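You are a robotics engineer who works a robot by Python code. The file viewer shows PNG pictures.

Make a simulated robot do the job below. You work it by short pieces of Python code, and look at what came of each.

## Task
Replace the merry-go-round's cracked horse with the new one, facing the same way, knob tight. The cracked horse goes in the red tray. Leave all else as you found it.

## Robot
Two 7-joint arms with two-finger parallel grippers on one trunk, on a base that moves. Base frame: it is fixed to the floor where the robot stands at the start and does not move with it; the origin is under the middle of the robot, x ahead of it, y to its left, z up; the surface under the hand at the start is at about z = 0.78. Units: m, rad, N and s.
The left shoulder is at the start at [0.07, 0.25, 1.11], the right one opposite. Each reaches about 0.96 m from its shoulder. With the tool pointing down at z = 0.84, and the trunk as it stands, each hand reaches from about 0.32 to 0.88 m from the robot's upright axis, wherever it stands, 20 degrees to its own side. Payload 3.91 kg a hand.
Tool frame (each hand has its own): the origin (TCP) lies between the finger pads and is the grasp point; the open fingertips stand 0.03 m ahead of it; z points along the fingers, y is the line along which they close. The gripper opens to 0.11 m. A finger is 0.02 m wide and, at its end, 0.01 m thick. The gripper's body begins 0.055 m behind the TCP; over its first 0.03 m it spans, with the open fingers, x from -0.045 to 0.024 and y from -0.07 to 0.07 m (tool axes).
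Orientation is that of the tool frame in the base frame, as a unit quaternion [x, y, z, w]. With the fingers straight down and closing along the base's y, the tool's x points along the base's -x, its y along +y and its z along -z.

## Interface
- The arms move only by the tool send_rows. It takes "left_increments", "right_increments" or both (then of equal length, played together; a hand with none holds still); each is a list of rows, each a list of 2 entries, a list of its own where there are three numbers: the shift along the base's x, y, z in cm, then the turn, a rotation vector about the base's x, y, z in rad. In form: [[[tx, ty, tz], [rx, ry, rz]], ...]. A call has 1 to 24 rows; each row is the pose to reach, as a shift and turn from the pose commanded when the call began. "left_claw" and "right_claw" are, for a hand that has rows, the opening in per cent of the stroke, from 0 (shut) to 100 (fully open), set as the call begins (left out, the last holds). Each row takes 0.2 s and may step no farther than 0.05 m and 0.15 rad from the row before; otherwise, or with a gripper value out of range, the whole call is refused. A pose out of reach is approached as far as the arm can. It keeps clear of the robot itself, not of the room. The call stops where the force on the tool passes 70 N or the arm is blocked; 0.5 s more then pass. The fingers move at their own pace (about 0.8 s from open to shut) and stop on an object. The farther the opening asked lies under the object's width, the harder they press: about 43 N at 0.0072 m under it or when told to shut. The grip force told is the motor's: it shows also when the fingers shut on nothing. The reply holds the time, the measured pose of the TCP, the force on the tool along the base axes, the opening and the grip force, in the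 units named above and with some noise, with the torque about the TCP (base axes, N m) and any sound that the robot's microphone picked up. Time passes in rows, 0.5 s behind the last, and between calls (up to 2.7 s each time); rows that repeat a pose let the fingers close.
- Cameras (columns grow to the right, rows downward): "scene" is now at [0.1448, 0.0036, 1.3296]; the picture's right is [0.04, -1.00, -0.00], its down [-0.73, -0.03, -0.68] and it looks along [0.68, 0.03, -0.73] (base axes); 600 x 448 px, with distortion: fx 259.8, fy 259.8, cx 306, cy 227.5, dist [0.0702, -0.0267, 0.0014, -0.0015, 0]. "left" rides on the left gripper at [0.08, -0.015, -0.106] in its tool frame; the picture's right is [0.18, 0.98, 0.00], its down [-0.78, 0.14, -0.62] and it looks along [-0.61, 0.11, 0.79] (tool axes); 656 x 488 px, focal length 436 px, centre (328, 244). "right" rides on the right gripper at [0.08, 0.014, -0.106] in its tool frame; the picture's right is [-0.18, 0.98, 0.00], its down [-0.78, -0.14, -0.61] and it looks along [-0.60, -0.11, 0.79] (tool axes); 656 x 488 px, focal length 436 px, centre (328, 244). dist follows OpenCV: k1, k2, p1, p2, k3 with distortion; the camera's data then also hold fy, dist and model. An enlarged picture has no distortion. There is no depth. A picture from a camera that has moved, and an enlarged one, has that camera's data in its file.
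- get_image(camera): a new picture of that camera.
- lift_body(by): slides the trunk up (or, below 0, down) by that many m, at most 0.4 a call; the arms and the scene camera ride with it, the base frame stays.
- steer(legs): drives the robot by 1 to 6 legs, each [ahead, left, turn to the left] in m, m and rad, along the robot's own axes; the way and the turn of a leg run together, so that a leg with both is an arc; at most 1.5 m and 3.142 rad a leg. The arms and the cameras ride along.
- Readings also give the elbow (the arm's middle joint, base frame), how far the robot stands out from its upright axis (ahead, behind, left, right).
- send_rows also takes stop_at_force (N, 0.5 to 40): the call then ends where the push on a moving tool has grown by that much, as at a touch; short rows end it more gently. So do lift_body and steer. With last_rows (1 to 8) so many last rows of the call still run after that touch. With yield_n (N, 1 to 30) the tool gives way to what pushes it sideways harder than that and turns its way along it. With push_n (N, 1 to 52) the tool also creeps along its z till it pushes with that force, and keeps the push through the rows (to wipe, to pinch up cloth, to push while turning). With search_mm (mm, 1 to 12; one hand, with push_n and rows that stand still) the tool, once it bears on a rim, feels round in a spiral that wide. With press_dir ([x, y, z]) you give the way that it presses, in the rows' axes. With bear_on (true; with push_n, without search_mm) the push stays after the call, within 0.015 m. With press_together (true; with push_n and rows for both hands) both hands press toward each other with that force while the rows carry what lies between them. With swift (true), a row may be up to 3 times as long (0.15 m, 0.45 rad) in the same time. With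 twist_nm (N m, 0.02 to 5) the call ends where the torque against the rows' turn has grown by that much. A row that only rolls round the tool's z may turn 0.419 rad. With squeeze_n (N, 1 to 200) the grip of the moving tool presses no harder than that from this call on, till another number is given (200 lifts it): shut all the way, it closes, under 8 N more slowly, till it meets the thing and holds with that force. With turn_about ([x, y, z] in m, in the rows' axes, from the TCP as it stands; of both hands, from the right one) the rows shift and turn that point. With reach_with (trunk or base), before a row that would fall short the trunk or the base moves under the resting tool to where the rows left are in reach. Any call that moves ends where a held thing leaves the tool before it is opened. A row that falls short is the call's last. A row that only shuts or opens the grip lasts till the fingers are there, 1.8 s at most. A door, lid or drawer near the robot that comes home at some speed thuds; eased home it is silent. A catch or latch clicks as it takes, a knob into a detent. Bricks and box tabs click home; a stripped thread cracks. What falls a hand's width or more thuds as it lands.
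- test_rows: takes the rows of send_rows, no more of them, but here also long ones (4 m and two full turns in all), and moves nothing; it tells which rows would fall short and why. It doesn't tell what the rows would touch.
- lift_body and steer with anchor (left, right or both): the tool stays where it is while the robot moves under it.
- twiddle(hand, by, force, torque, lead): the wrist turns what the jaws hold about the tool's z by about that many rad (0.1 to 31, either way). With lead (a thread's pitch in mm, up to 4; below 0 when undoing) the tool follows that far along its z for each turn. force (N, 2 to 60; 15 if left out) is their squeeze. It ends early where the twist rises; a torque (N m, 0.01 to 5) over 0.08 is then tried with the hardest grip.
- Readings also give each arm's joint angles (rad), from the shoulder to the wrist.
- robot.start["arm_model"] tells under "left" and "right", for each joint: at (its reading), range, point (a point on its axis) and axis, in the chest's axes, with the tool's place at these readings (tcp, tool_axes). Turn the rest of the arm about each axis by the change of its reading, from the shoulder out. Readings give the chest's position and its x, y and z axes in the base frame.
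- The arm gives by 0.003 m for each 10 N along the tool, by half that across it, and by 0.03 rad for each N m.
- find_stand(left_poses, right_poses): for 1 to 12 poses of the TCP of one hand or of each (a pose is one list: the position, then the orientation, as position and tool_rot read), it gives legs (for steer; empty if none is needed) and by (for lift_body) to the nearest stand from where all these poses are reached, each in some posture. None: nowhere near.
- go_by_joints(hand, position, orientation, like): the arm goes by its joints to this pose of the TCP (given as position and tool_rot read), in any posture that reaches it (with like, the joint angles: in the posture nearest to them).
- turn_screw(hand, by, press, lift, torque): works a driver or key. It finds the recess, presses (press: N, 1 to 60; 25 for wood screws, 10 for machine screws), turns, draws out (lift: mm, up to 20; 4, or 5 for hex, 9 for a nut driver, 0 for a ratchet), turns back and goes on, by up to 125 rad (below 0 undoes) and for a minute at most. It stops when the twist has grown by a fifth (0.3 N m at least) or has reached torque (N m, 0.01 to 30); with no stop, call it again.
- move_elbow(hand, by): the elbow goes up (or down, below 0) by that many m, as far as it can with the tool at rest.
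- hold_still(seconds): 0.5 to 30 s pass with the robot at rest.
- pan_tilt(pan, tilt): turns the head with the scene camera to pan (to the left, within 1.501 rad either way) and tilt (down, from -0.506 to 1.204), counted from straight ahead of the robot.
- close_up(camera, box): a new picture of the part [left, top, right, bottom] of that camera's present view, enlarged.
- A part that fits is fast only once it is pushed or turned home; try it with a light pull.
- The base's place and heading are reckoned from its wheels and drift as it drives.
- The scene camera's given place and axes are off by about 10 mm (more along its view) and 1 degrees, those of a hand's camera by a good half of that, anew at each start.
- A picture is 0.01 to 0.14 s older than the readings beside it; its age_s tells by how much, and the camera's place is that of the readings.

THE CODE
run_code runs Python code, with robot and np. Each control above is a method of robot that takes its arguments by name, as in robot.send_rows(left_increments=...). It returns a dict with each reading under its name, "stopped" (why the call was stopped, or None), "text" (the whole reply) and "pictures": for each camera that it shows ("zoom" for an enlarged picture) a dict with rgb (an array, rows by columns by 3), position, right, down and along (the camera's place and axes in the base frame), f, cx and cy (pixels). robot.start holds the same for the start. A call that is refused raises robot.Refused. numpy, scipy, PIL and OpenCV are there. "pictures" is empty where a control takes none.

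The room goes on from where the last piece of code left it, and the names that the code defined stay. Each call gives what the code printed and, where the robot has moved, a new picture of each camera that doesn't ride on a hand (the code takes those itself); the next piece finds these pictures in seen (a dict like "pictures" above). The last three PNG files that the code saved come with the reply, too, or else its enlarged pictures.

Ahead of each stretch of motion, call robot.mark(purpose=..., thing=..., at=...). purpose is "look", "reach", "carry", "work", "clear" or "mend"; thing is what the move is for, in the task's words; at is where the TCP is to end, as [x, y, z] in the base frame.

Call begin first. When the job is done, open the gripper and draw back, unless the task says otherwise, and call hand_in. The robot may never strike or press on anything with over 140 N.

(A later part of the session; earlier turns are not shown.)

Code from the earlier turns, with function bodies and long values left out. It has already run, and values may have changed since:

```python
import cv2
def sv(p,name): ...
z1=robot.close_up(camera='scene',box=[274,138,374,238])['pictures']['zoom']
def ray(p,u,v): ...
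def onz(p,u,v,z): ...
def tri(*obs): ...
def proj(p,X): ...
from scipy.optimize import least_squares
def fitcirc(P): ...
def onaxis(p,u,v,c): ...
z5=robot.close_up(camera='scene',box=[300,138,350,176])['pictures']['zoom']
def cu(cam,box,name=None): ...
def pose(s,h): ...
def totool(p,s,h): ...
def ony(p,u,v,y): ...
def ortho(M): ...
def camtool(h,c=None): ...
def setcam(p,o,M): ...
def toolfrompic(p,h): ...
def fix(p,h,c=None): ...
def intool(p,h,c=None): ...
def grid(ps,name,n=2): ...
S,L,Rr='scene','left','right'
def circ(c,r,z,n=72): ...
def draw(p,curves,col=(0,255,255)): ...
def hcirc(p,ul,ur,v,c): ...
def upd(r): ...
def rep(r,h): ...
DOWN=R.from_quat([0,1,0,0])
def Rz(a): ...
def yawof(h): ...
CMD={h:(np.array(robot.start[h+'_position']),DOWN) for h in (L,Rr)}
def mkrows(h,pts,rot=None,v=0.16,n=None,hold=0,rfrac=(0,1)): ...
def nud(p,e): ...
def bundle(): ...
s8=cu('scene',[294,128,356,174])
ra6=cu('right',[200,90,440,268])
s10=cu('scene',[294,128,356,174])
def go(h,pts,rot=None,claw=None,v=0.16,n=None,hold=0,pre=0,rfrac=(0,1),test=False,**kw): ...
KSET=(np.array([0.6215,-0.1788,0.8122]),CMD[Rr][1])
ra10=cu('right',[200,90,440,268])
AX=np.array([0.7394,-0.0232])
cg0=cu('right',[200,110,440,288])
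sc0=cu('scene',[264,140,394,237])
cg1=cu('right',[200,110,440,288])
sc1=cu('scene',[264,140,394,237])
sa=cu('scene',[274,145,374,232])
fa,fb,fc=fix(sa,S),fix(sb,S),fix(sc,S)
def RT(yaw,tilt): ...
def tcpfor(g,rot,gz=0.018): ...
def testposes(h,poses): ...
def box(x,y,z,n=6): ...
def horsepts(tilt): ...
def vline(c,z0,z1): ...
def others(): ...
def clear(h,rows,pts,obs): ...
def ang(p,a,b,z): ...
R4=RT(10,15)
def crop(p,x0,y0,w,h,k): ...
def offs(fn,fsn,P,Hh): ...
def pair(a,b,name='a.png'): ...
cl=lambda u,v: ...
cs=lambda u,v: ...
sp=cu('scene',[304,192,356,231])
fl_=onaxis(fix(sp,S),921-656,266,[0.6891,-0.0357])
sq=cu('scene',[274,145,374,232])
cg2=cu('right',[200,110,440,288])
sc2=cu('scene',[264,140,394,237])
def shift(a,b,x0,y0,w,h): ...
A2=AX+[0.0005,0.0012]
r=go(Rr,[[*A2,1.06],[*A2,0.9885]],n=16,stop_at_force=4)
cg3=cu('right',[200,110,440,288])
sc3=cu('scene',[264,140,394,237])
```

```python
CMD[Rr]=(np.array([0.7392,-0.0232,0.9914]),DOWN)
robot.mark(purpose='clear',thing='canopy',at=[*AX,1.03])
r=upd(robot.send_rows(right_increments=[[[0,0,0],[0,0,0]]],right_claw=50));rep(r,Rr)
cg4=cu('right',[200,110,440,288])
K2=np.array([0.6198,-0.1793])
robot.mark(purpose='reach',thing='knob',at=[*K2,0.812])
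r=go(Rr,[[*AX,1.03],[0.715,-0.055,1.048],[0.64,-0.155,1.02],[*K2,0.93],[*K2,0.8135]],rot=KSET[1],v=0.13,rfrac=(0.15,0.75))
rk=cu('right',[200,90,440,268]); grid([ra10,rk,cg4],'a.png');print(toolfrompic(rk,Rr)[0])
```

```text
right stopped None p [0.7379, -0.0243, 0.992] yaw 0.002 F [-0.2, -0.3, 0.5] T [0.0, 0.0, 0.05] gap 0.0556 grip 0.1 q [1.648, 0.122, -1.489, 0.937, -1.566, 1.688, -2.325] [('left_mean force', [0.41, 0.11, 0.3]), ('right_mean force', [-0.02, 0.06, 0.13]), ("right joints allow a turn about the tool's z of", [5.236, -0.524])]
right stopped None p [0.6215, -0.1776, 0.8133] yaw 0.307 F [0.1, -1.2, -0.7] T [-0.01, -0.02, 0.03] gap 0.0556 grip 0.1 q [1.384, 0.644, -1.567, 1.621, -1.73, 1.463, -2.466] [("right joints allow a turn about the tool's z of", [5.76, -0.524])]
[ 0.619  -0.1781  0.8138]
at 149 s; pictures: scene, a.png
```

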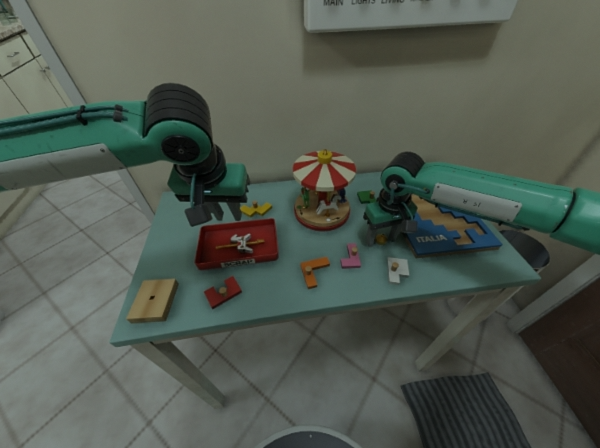

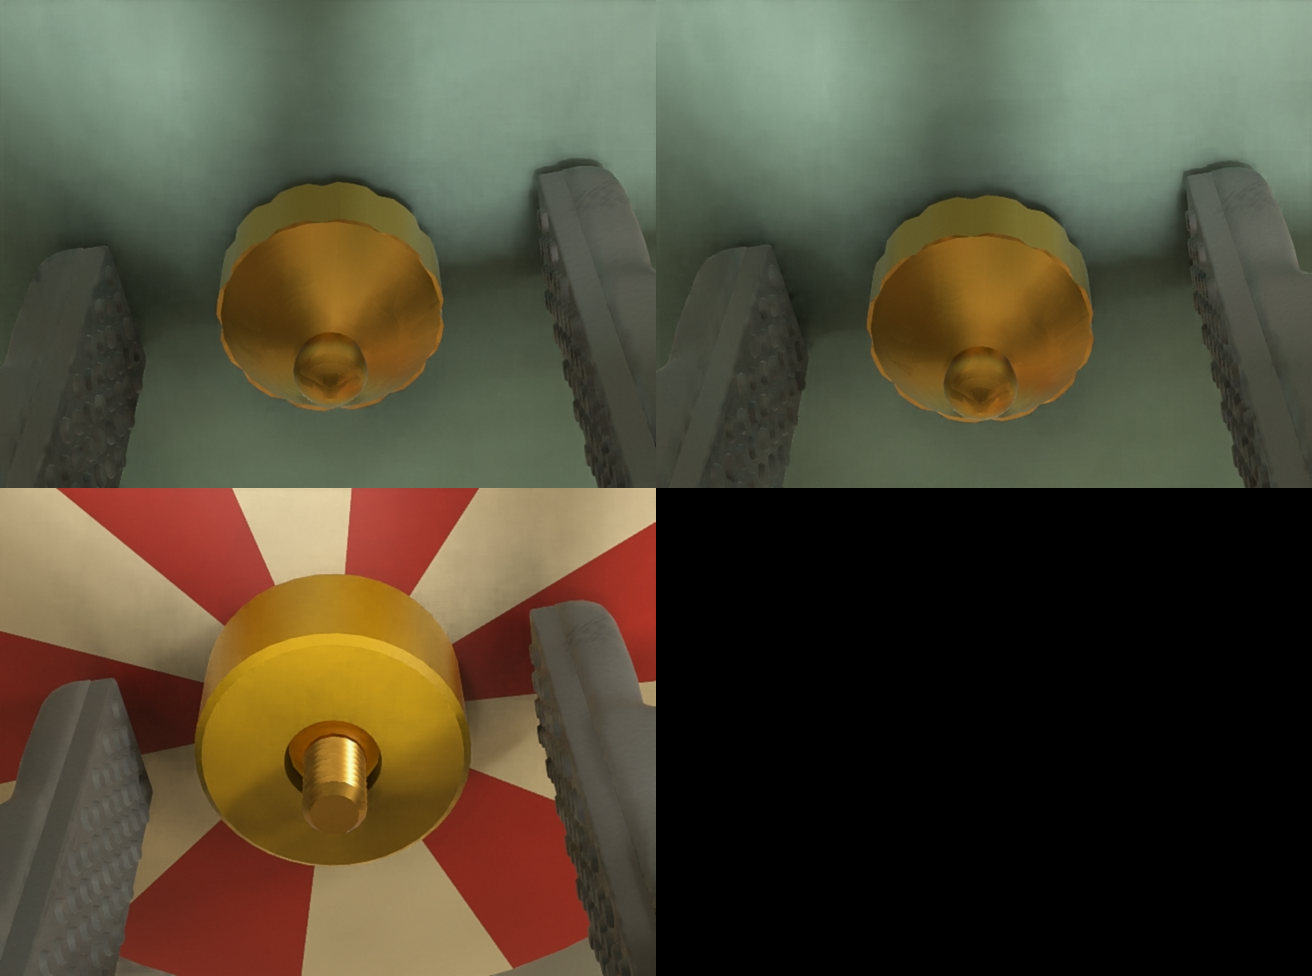

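```python
r=upd(robot.send_rows(right_increments=[[[0,0,0],[0,0,0]]]*2,right_claw=0,squeeze_n=20));rep(r,Rr)
rk2=cu('right',[200,90,440,268]);print(toolfrompic(rk2,Rr)[0])
assert 0.026<r['right_finger_gap']<0.031
CMD[Rr]=(np.array([0.6202,-0.1784,0.8135]),KSET[1])
A3=np.array([0.7384,-0.0232])
robot.mark(purpose='carry',thing='knob',at=[*A3,1.015])
r=go(Rr,[[0.6202,-0.1784,0.93],[0.64,-0.155,1.025],[0.715,-0.053,1.056],[*A3,1.045],[*A3,1.027]],v=0.12)
rk3=cu('right',[200,70,440,248]); sk=cu('scene',[300,132,350,169]); lr=robot.get_image(camera='left')['pictures']['left']; rkf=cu('right',[120,0,540,312]); grid([rk2,rk3,sk,rkf],'a.png');print(toolfrompic(rk3,Rr)[0])
```

```text
right stopped None p [0.6204, -0.1765, 0.8126] yaw 0.307 F [0.2, 0.6, 0.2] T [0.01, 0.01, -0.02] gap 0.0283 grip 16.6 q [1.384, 0.646, -1.567, 1.625, -1.731, 1.463, -2.463] [('left_mean force', [-0.17, -0.02, -0.04]), ('right_mean force', [-0.06, 0.28, -0.24]), ("right joints allow a turn about the tool's z of", [5.76, -0.524])]
[ 0.6204 -0.1785  0.8146]
right stopped None p [0.7394, -0.0221, 1.0271] yaw 0.309 F [-0.9, 0.1, -0.6] T [0.0, 0.01, -0.01] gap 0.0283 grip 16.7 q [1.686, 0.106, -1.452, 0.904, -1.564, 1.742, -2.646] [("right joints allow a turn about the tool's z of", [5.585, -0.349])]
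[ 0.7388 -0.0213  1.0261]
at 155 s; pictures: scene, a.png
```

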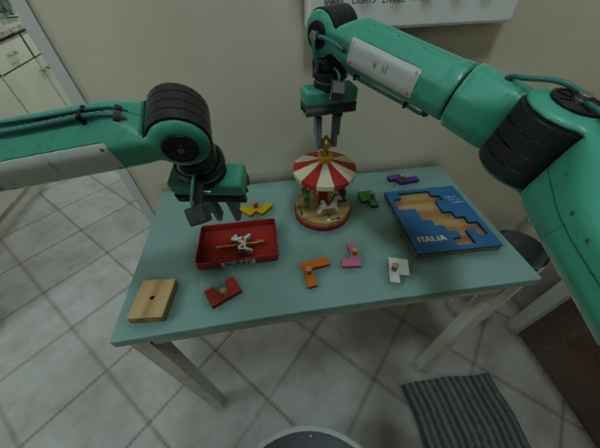

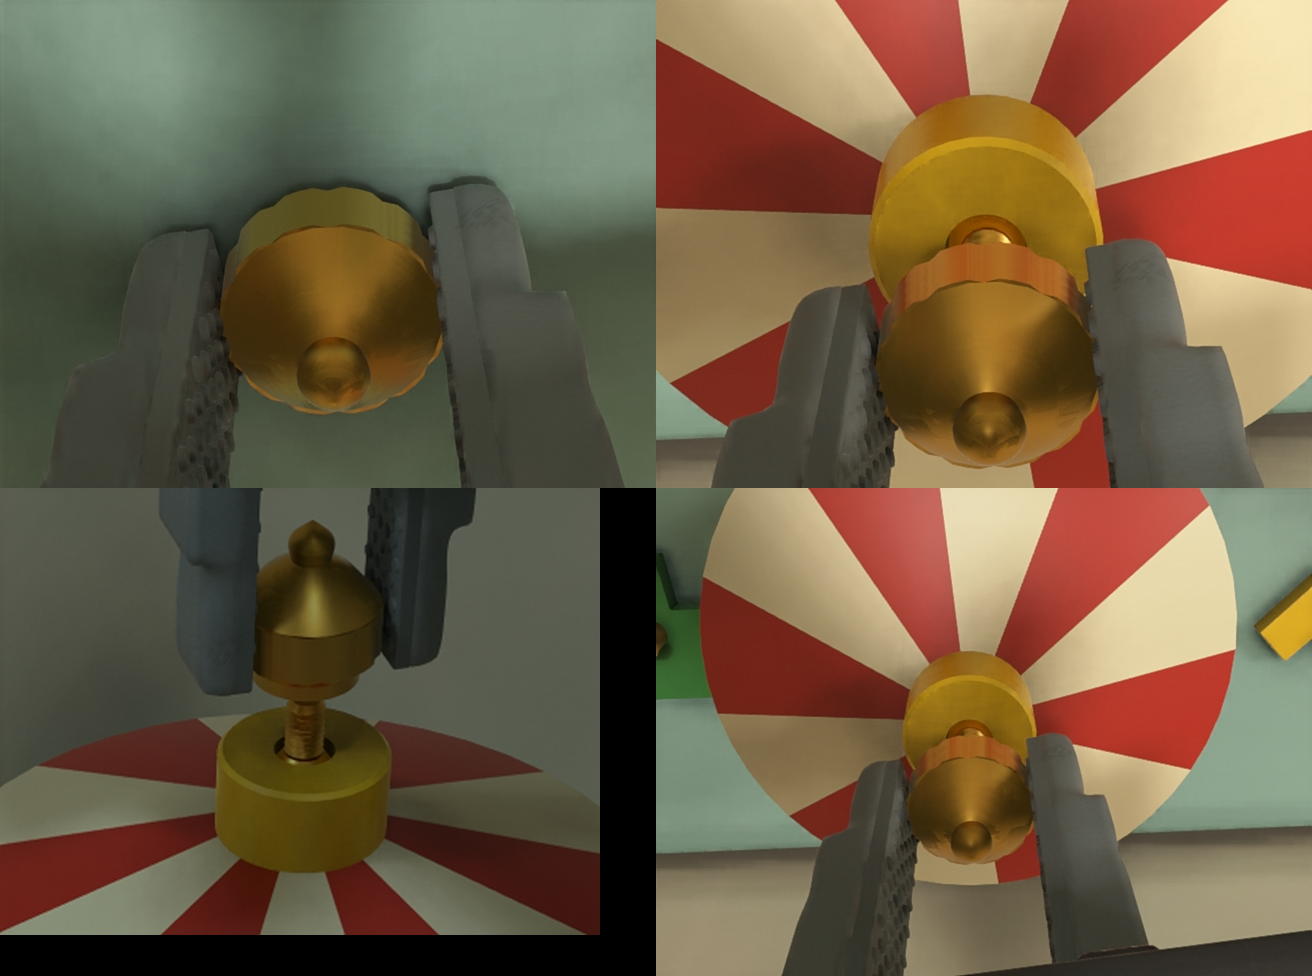

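```python
def hubc(pr_,ps_,hp,sp_):
    # hub top circle (r=0.017) from edge points in hand and scene pictures
    def res(x):
        return [np.linalg.norm(onz(p,u_,v_,x[2])[:2]-x[:2])-x[3] for p,P in((pr_,hp),(ps_,sp_)) for u_,v_ in P]
    s=least_squares(res,[*AX,0.974,0.017]);return s.x,np.abs(s.fun).max()
fk,fsk=fix(rk3,Rr),fix(sk,S)
ball=tri((fk,989-656,428),(fsk,312,546-488));print(ball)
print(hubc(fk,fsk,[(877-656,240),(905-656,180),(985-656,147),(1060-656,172),(1095-656,230)],[(223,752-488),(250,783-488),(303,793-488),(360,780-488),(385,750-488)]))
print('hole front',tri((fk,986-656,214),(fsk,304,766-488)))
f6_,fs10=fix(ra6,Rr),fix(s10,S)
print('ref ball',tri((f6_,331,369),(fs10,965-656,606-488)))
print(hubc(f6_,fs10,[(217,215),(247,150),(328,117),(405,145)],[(893-656,742-488),(915-656,765-488),(958-656,776-488),(1003-656,765-488),(1023-656,740-488)]))
# lateral offsets seen by each camera alone
print(onz(fsk,312,546-488,ball[0][2]),onaxis(fsk,304.5,750-488,ball[0]))
print(onz(fk,989-656,428,ball[0][2]),onz(fk,986-656,250,0.9745))
```

```text
(array([ 0.7384, -0.0216,  1.0204]), [0.0005, 0.0005])
(array([ 0.7374, -0.0219,  0.9759,  0.0167]), np.float64(0.0007744347993571543))
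hole front (array([ 0.7315, -0.0224,  0.9755]), [0.0001, 0.0001])
ref ball (array([ 0.7386, -0.0225,  1.0131]), [0.0001, 0.0001])
(array([ 0.7382, -0.0225,  0.9763,  0.0169]), np.float64(0.0005790933494257723))
[ 0.7382 -0.0221  1.0204] [ 0.7384 -0.0228  0.975 ]
[ 0.7386 -0.021   1.0204] [ 0.7379 -0.0215  0.9745]
at 155 s; pictures: none, as the robot has not moved
```

```python
A4=A3+[-0.0005,-0.0006]
r=go(Rr,[[*A4,1.023],[*A4,1.012]],n=7,stop_at_force=3)
rk4=cu('right',[200,90,440,268]); sk2=cu('scene',[294,128,356,174]); grid([rk2,rk4,s8,sk2],'a.png')
```

```text
right stopped stopped in row 6 (right hand): the force on the tool changed by as much as was asked; the commanded pose now lies on the row's line, as far along as the tool got p [0.7378, -0.0231, 1.016] yaw 0.309 F [-2.4, 0.3, -0.7] T [0.04, 0.02, -0.01] gap 0.0283 grip 16.5 q [1.67, 0.113, -1.456, 0.92, -1.567, 1.728, -2.639] [("right joints allow a turn about the tool's z of", [5.585, -0.349]), ('stopped in row 6 (right hand)', "the force on the tool changed by as much as was asked; the commanded pose now lies on the row's line, as far along as the tool got")]
at 157 s; pictures: scene, a.png
```

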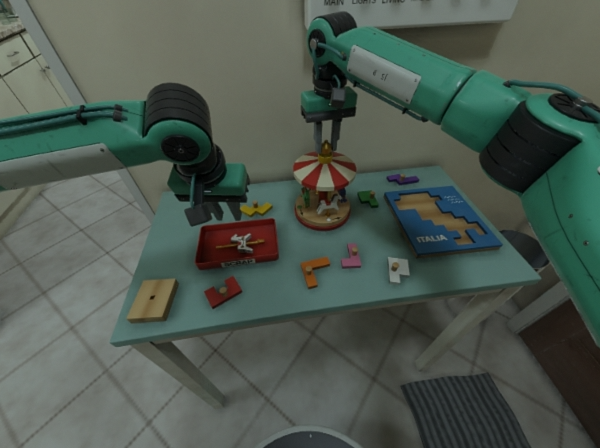

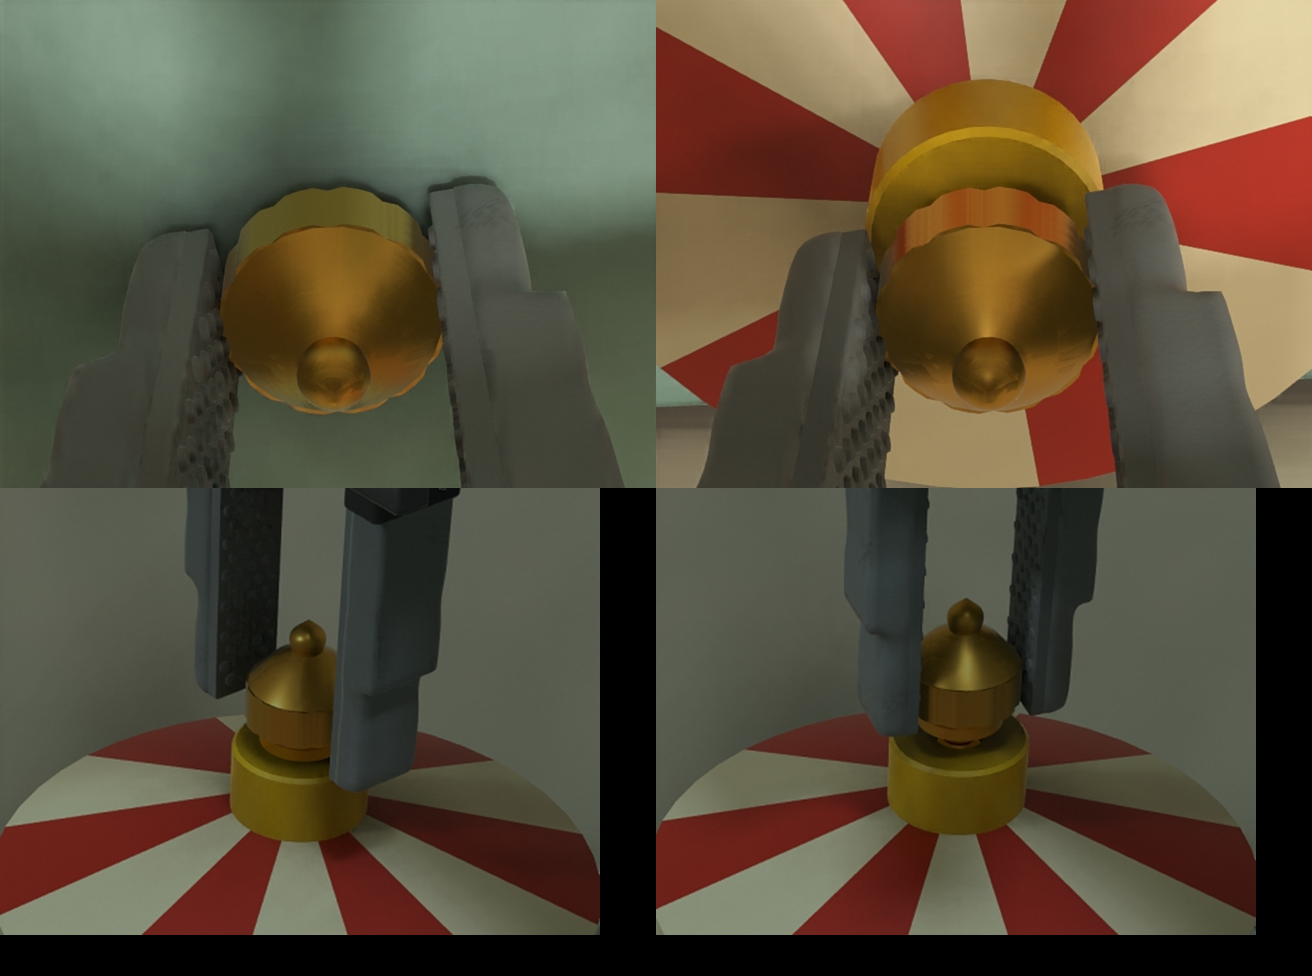

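```python
sc4=cu('scene',[264,140,394,237]); sk3=cu('scene',[300,132,350,169])
print('canopy',shift(sc3,sc4,160,150,260,90),'deck',shift(sc3,sc4,260,355,120,50),'green piece',shift(sc3,sc4,420,220,120,100))
print('hub',shift(sk,sk3,200,320,210,100))
print(hubc(fix(rk4,Rr),fix(sk2,S),[(874-656,225),(905-656,170),(985-656,138),(1060-656,163)],[(894-656,741-488),(915-656,761-488),(958-656,771-488),(1003-656,760-488),(1024-656,737-488)]),tri((fix(rk4,Rr),989-656,373),(fix(sk2,S),966-656,617-488)),toolfrompic(rk4,Rr)[0])
grid([sc3,sc4,sk,sk3],'a.png')
```

```text
canopy (0.5, -1.5, 0.992) deck (0.5, -1.0, 0.996) green piece (0.0, -0.5, 0.997)
hub (0.5, -1.75, 0.989)
(array([ 0.7384, -0.0226,  0.9759,  0.017 ]), np.float64(0.0006381192645623333)) (array([ 0.7372, -0.0229,  1.0093]), [0.0, 0.0]) [ 0.7373 -0.0231  1.0152]
at 157 s; pictures: a.png
```

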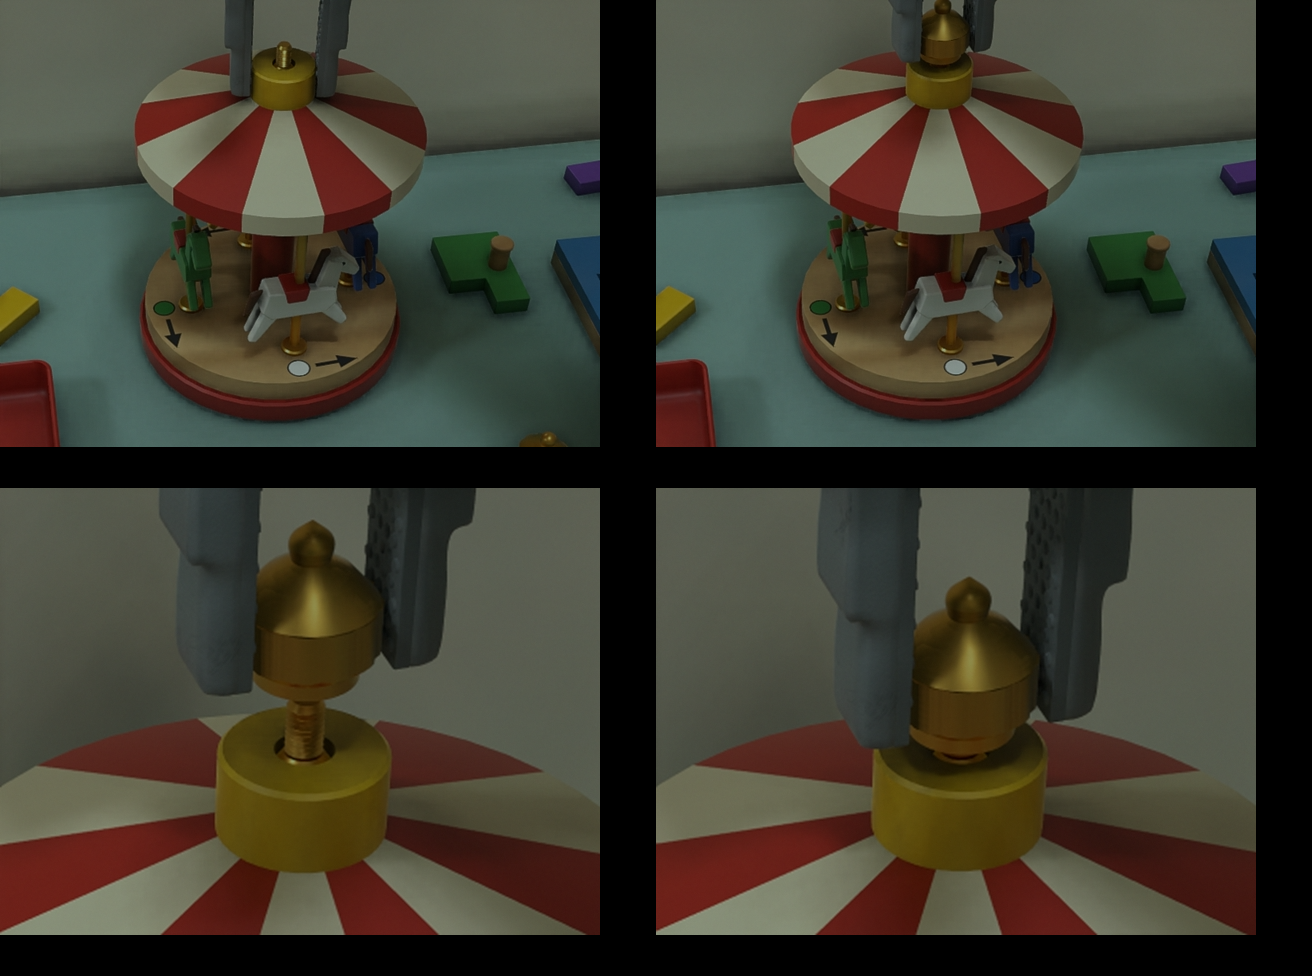

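```python
robot.mark(purpose='work',thing='knob',at=[0.738,-0.023,1.009])
r=upd(robot.twiddle(hand='right',by=23,force=15,lead=1.5))
print(r['text'])
rk5=cu('right',[200,90,440,268]); sk4=cu('scene',[300,132,350,169]); sc5=cu('scene',[264,140,394,237]); grid([rk5,sc5,sk3,sk4],'a.png')
print('canopy',shift(sc3,sc5,160,150,260,90),'deck',shift(sc3,sc5,260,355,120,50),'green piece',shift(sc3,sc5,420,220,120,100))
```

```text
time: 206.7
left_position: [0.519, 0.1718, 0.9903]
left_tool_rot: [-0.001, 0.991, 0.0, 0.13]
left_force: [-0.2, 0.2, -0.3]
left_mean force: [0.07, -0.1, 0.24]
left_torque: [-0.02, -0.03, 0.01]
left_finger_gap: 0.0248
left_gripper_force: 0.2
left_joint angles: [1.656, 0.803, -1.473, 2.129, 1.447, -1.611, 1.319]
left_elbow: [0.3632, 0.5231, 1.1349]
right_position: [0.7382, -0.0235, 1.0101]
right_tool_rot: [0.938, -0.346, 0.001, 0.0]
right_force: [-0.3, 0.4, -0.7]
right_mean force: [-0.44, 0.17, -0.22]
right_torque: [0.0, -0.03, 0.02]
right_finger_gap: 0.0443
right_gripper_force: 0.1
right_joint angles: [1.689, 0.119, -1.518, 0.929, -1.524, 1.689, 1.522]
right_elbow: [0.4657, -0.2782, 1.1555]
trunk travel left (down, up): [-0.543, 0.397]
robot x, y, heading: [0.0003, -0.0015, 0.002]
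stands out: [0.813, 0.29, 0.596, 0.352]
chest position: [0.0047, 0.0008, 1.1085]
chest axes: [[1.0, 0.0, -0.0045], [0.0, 1.0, -0.0009], [0.0045, 0.0009, 1.0]]
head pan, tilt: [0.042, 0.817]
fingers rolled: 23.003
strokes: 8
canopy (-1.25, -1.5, 0.992) deck (-1.0, -0.75, 0.994) green piece (0.0, -0.5, 0.998)
at 207 s; pictures: scene, a.png
```

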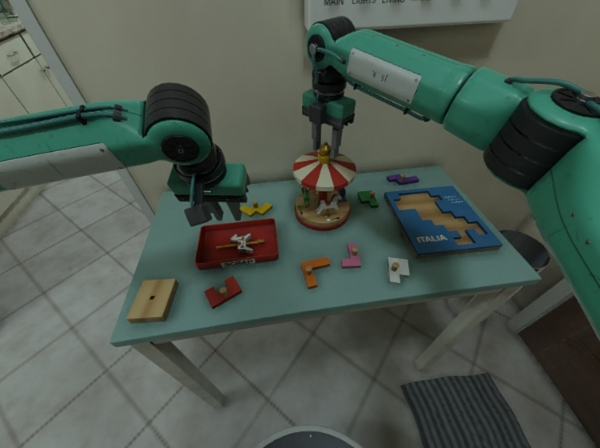

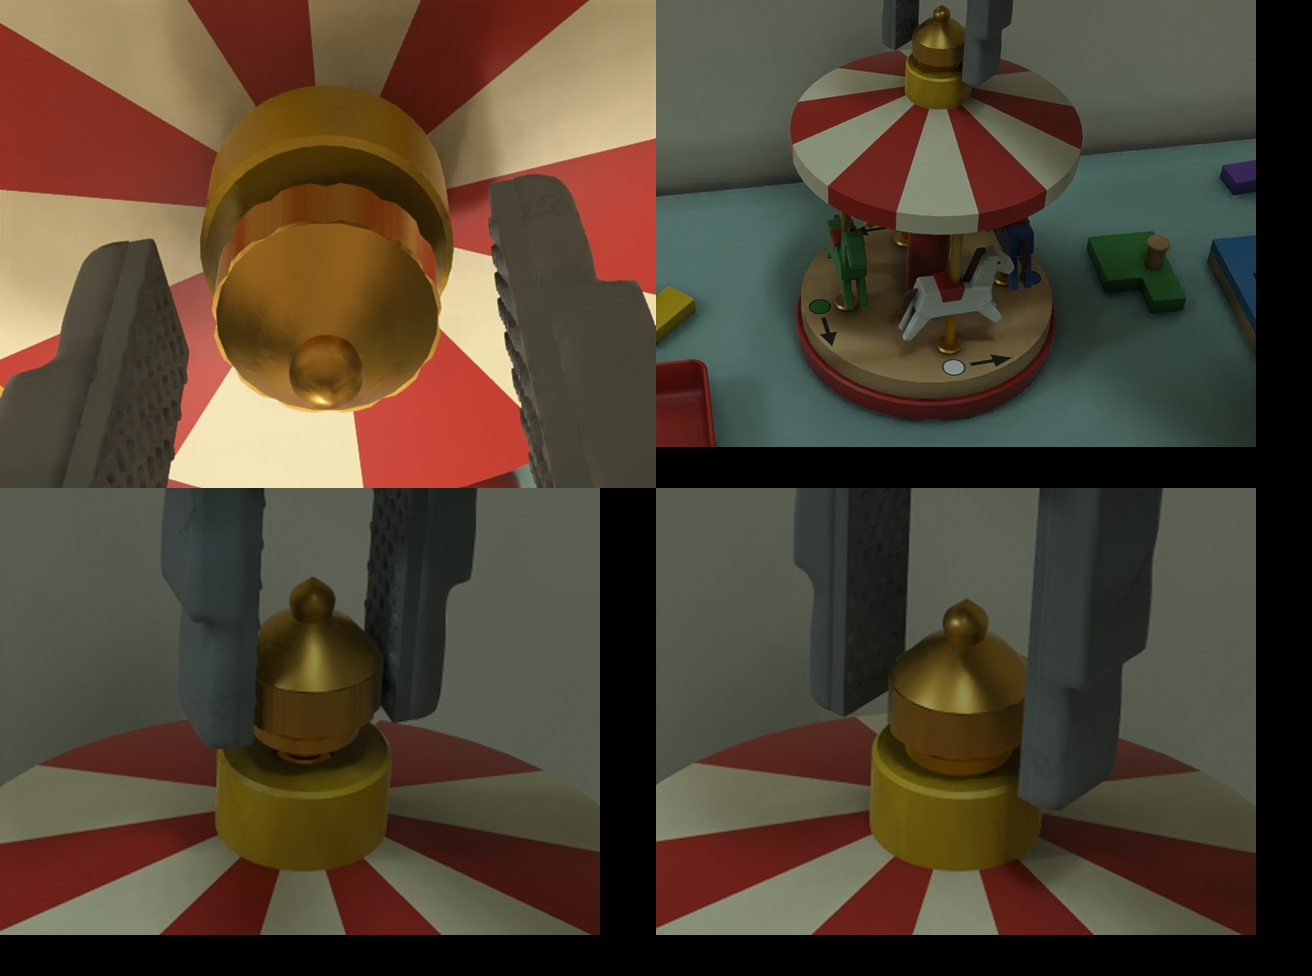

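```python
def kh(p,top,hub): 
    f=fix(p,S);return onaxis(f,*top,AX)[2]-onaxis(f,*hub,AX-[0.018,0])[2]
print('height at start',kh(z5,(299,47),(291,311)),'now',kh(sk4,(310,111),(301,382)))
r=upd(robot.twiddle(hand='right',by=4.2,force=15,lead=1.5))
print(r['text'])
rk6=cu('right',[200,90,440,268]); sk5=cu('scene',[300,138,350,176]); sc6=cu('scene',[264,140,394,237]); grid([rk6,sc6,z5,sk5],'a.png')
print('canopy',shift(sc3,sc6,160,150,260,90),'deck',shift(sc3,sc6,260,355,120,50),'green piece',shift(sc3,sc6,420,220,120,100))
```

```text
height at start 0.05074670256467506 now 0.05117882806990115
time: 230.9
left_position: [0.5189, 0.1718, 0.9903]
left_tool_rot: [-0.001, 0.991, 0.0, 0.13]
left_force: [0.0, 0.0, 0.5]
left_mean force: [-0.2, 0.3, -0.16]
left_torque: [-0.02, 0.02, 0.0]
left_finger_gap: 0.0248
left_gripper_force: 0.2
left_joint angles: [1.656, 0.803, -1.473, 2.129, 1.447, -1.611, 1.319]
left_elbow: [0.3632, 0.5231, 1.1349]
right_position: [0.7383, -0.023, 1.0076]
right_tool_rot: [0.694, 0.72, -0.002, 0.002]
right_force: [0.4, 0.4, -0.4]
right_mean force: [0.13, -0.3, -0.03]
right_torque: [-0.03, 0.01, -0.03]
right_finger_gap: 0.0445
right_gripper_force: 0.1
right_joint angles: [1.679, 0.117, -1.503, 0.927, -1.538, 1.702, -0.789]
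right_elbow: [0.4689, -0.2775, 1.1541]
trunk travel left (down, up): [-0.543, 0.397]
robot x, y, heading: [0.0003, -0.0015, 0.002]
stands out: [0.795, 0.29, 0.597, 0.352]
chest position: [0.0047, 0.0008, 1.1085]
chest axes: [[1.0, 0.0, -0.0045], [0.0, 1.0, -0.0009], [0.0045, 0.0009, 1.0]]
head pan, tilt: [0.042, 0.817]
fingers rolled: 2.95
strokes: 5
stopped: it turns too hard, or the strokes slip, at about 0.35 N m
canopy (-11.75, -1.75, 0.904) deck (-9.5, 2.25, 0.857) green piece (0.0, -0.5, 0.998)
at 231 s; pictures: scene, a.png
```

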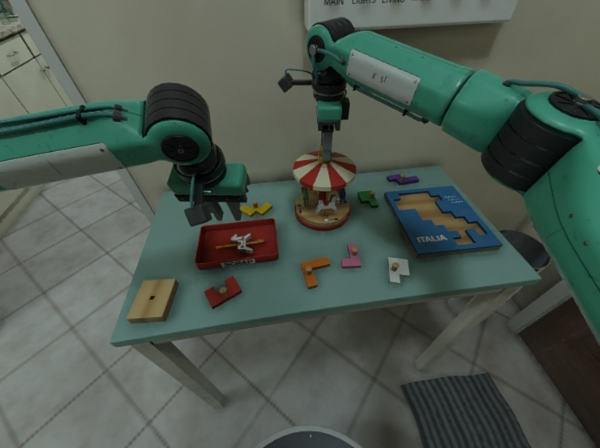

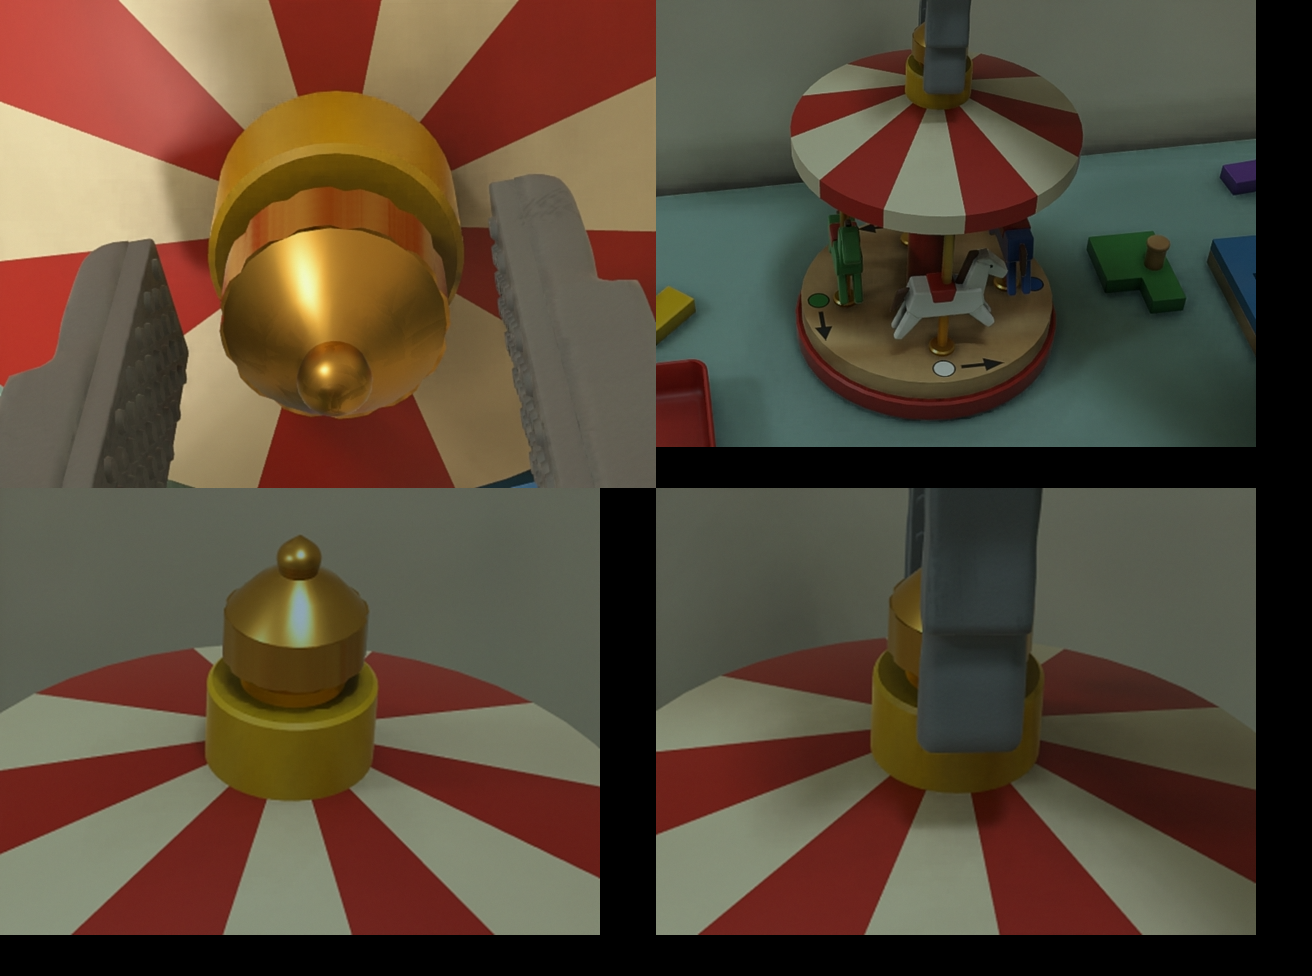

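```python
CMD[Rr]=(np.array(r['right_position']),Rz(yawof(Rr))*DOWN)
robot.mark(purpose='clear',thing='knob',at=[0.53,-0.24,1.06])
r=go(Rr,[[0.7383,-0.023,1.05],[0.69,-0.07,1.068],[0.53,-0.24,1.06]],rot=Rz(-0.3)*DOWN,n=18,rfrac=(0.25,1))
sk6=cu('scene',[300,138,350,176]); sc7=cu('scene',[274,138,374,238]); sw=cu('scene',[100,130,520,350]); grid([z5,sk6,z1,sc7],'a.png'); grid([sw,cu('scene',[170,150,430,320])],'b.png')
print('hub',shift(z5,sk6,195,235,190,85),'ball',shift(z5,sk6,260,35,80,70))
```

```text
right stopped None p [0.5309, -0.2405, 1.0607] yaw -0.301 F [0.5, 0.6, -0.1] T [0.03, 0.01, -0.01] gap 0.0445 grip 0.1 q [1.737, 0.873, -1.389, 1.911, -1.37, 1.82, -1.766] [("right joints allow a turn about the tool's z of", [4.887, -1.222])]
hub (-3.0, -8.75, 0.883) ball (4.0, -8.5, 0.996)
at 236 s; pictures: scene, a.png, b.png
```

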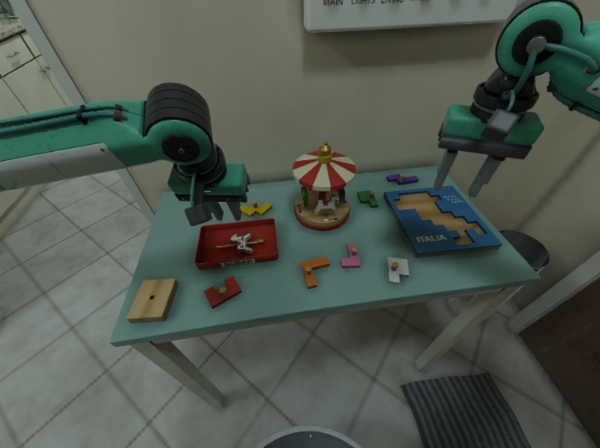

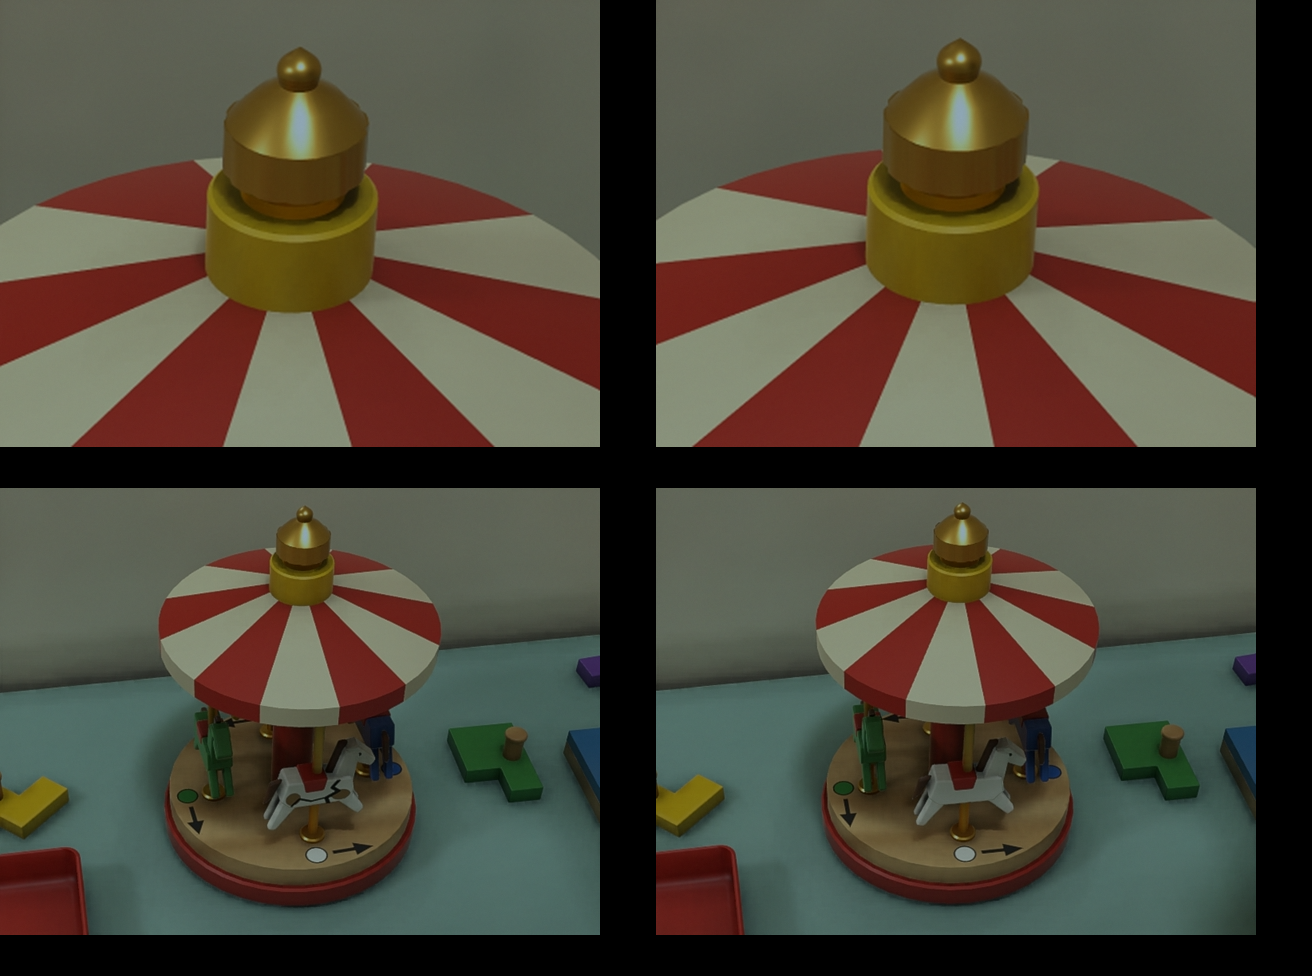

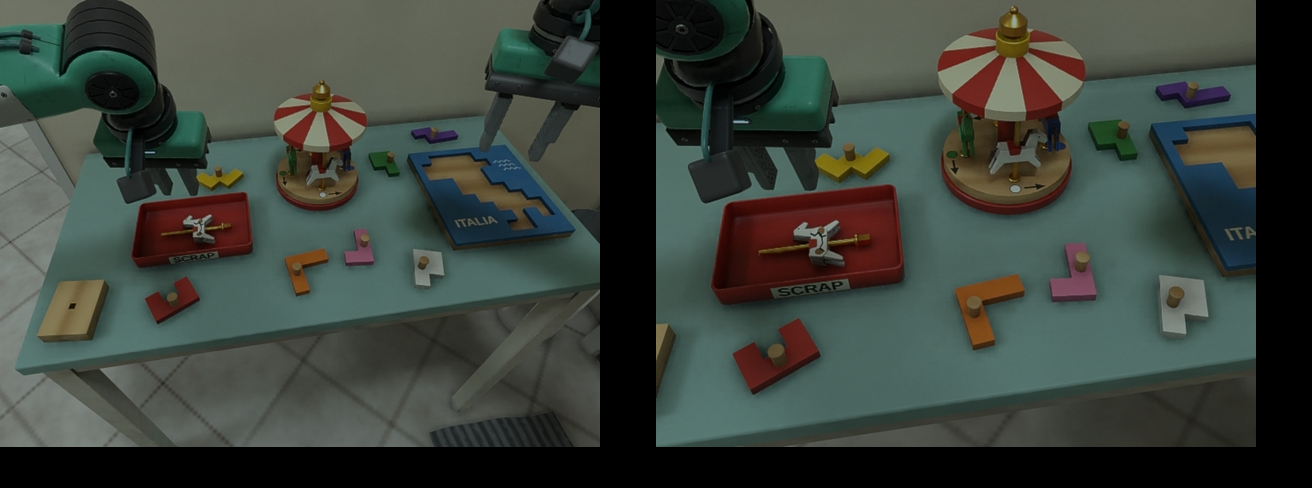

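Request:
hand_in()

```text
Handed in.
```

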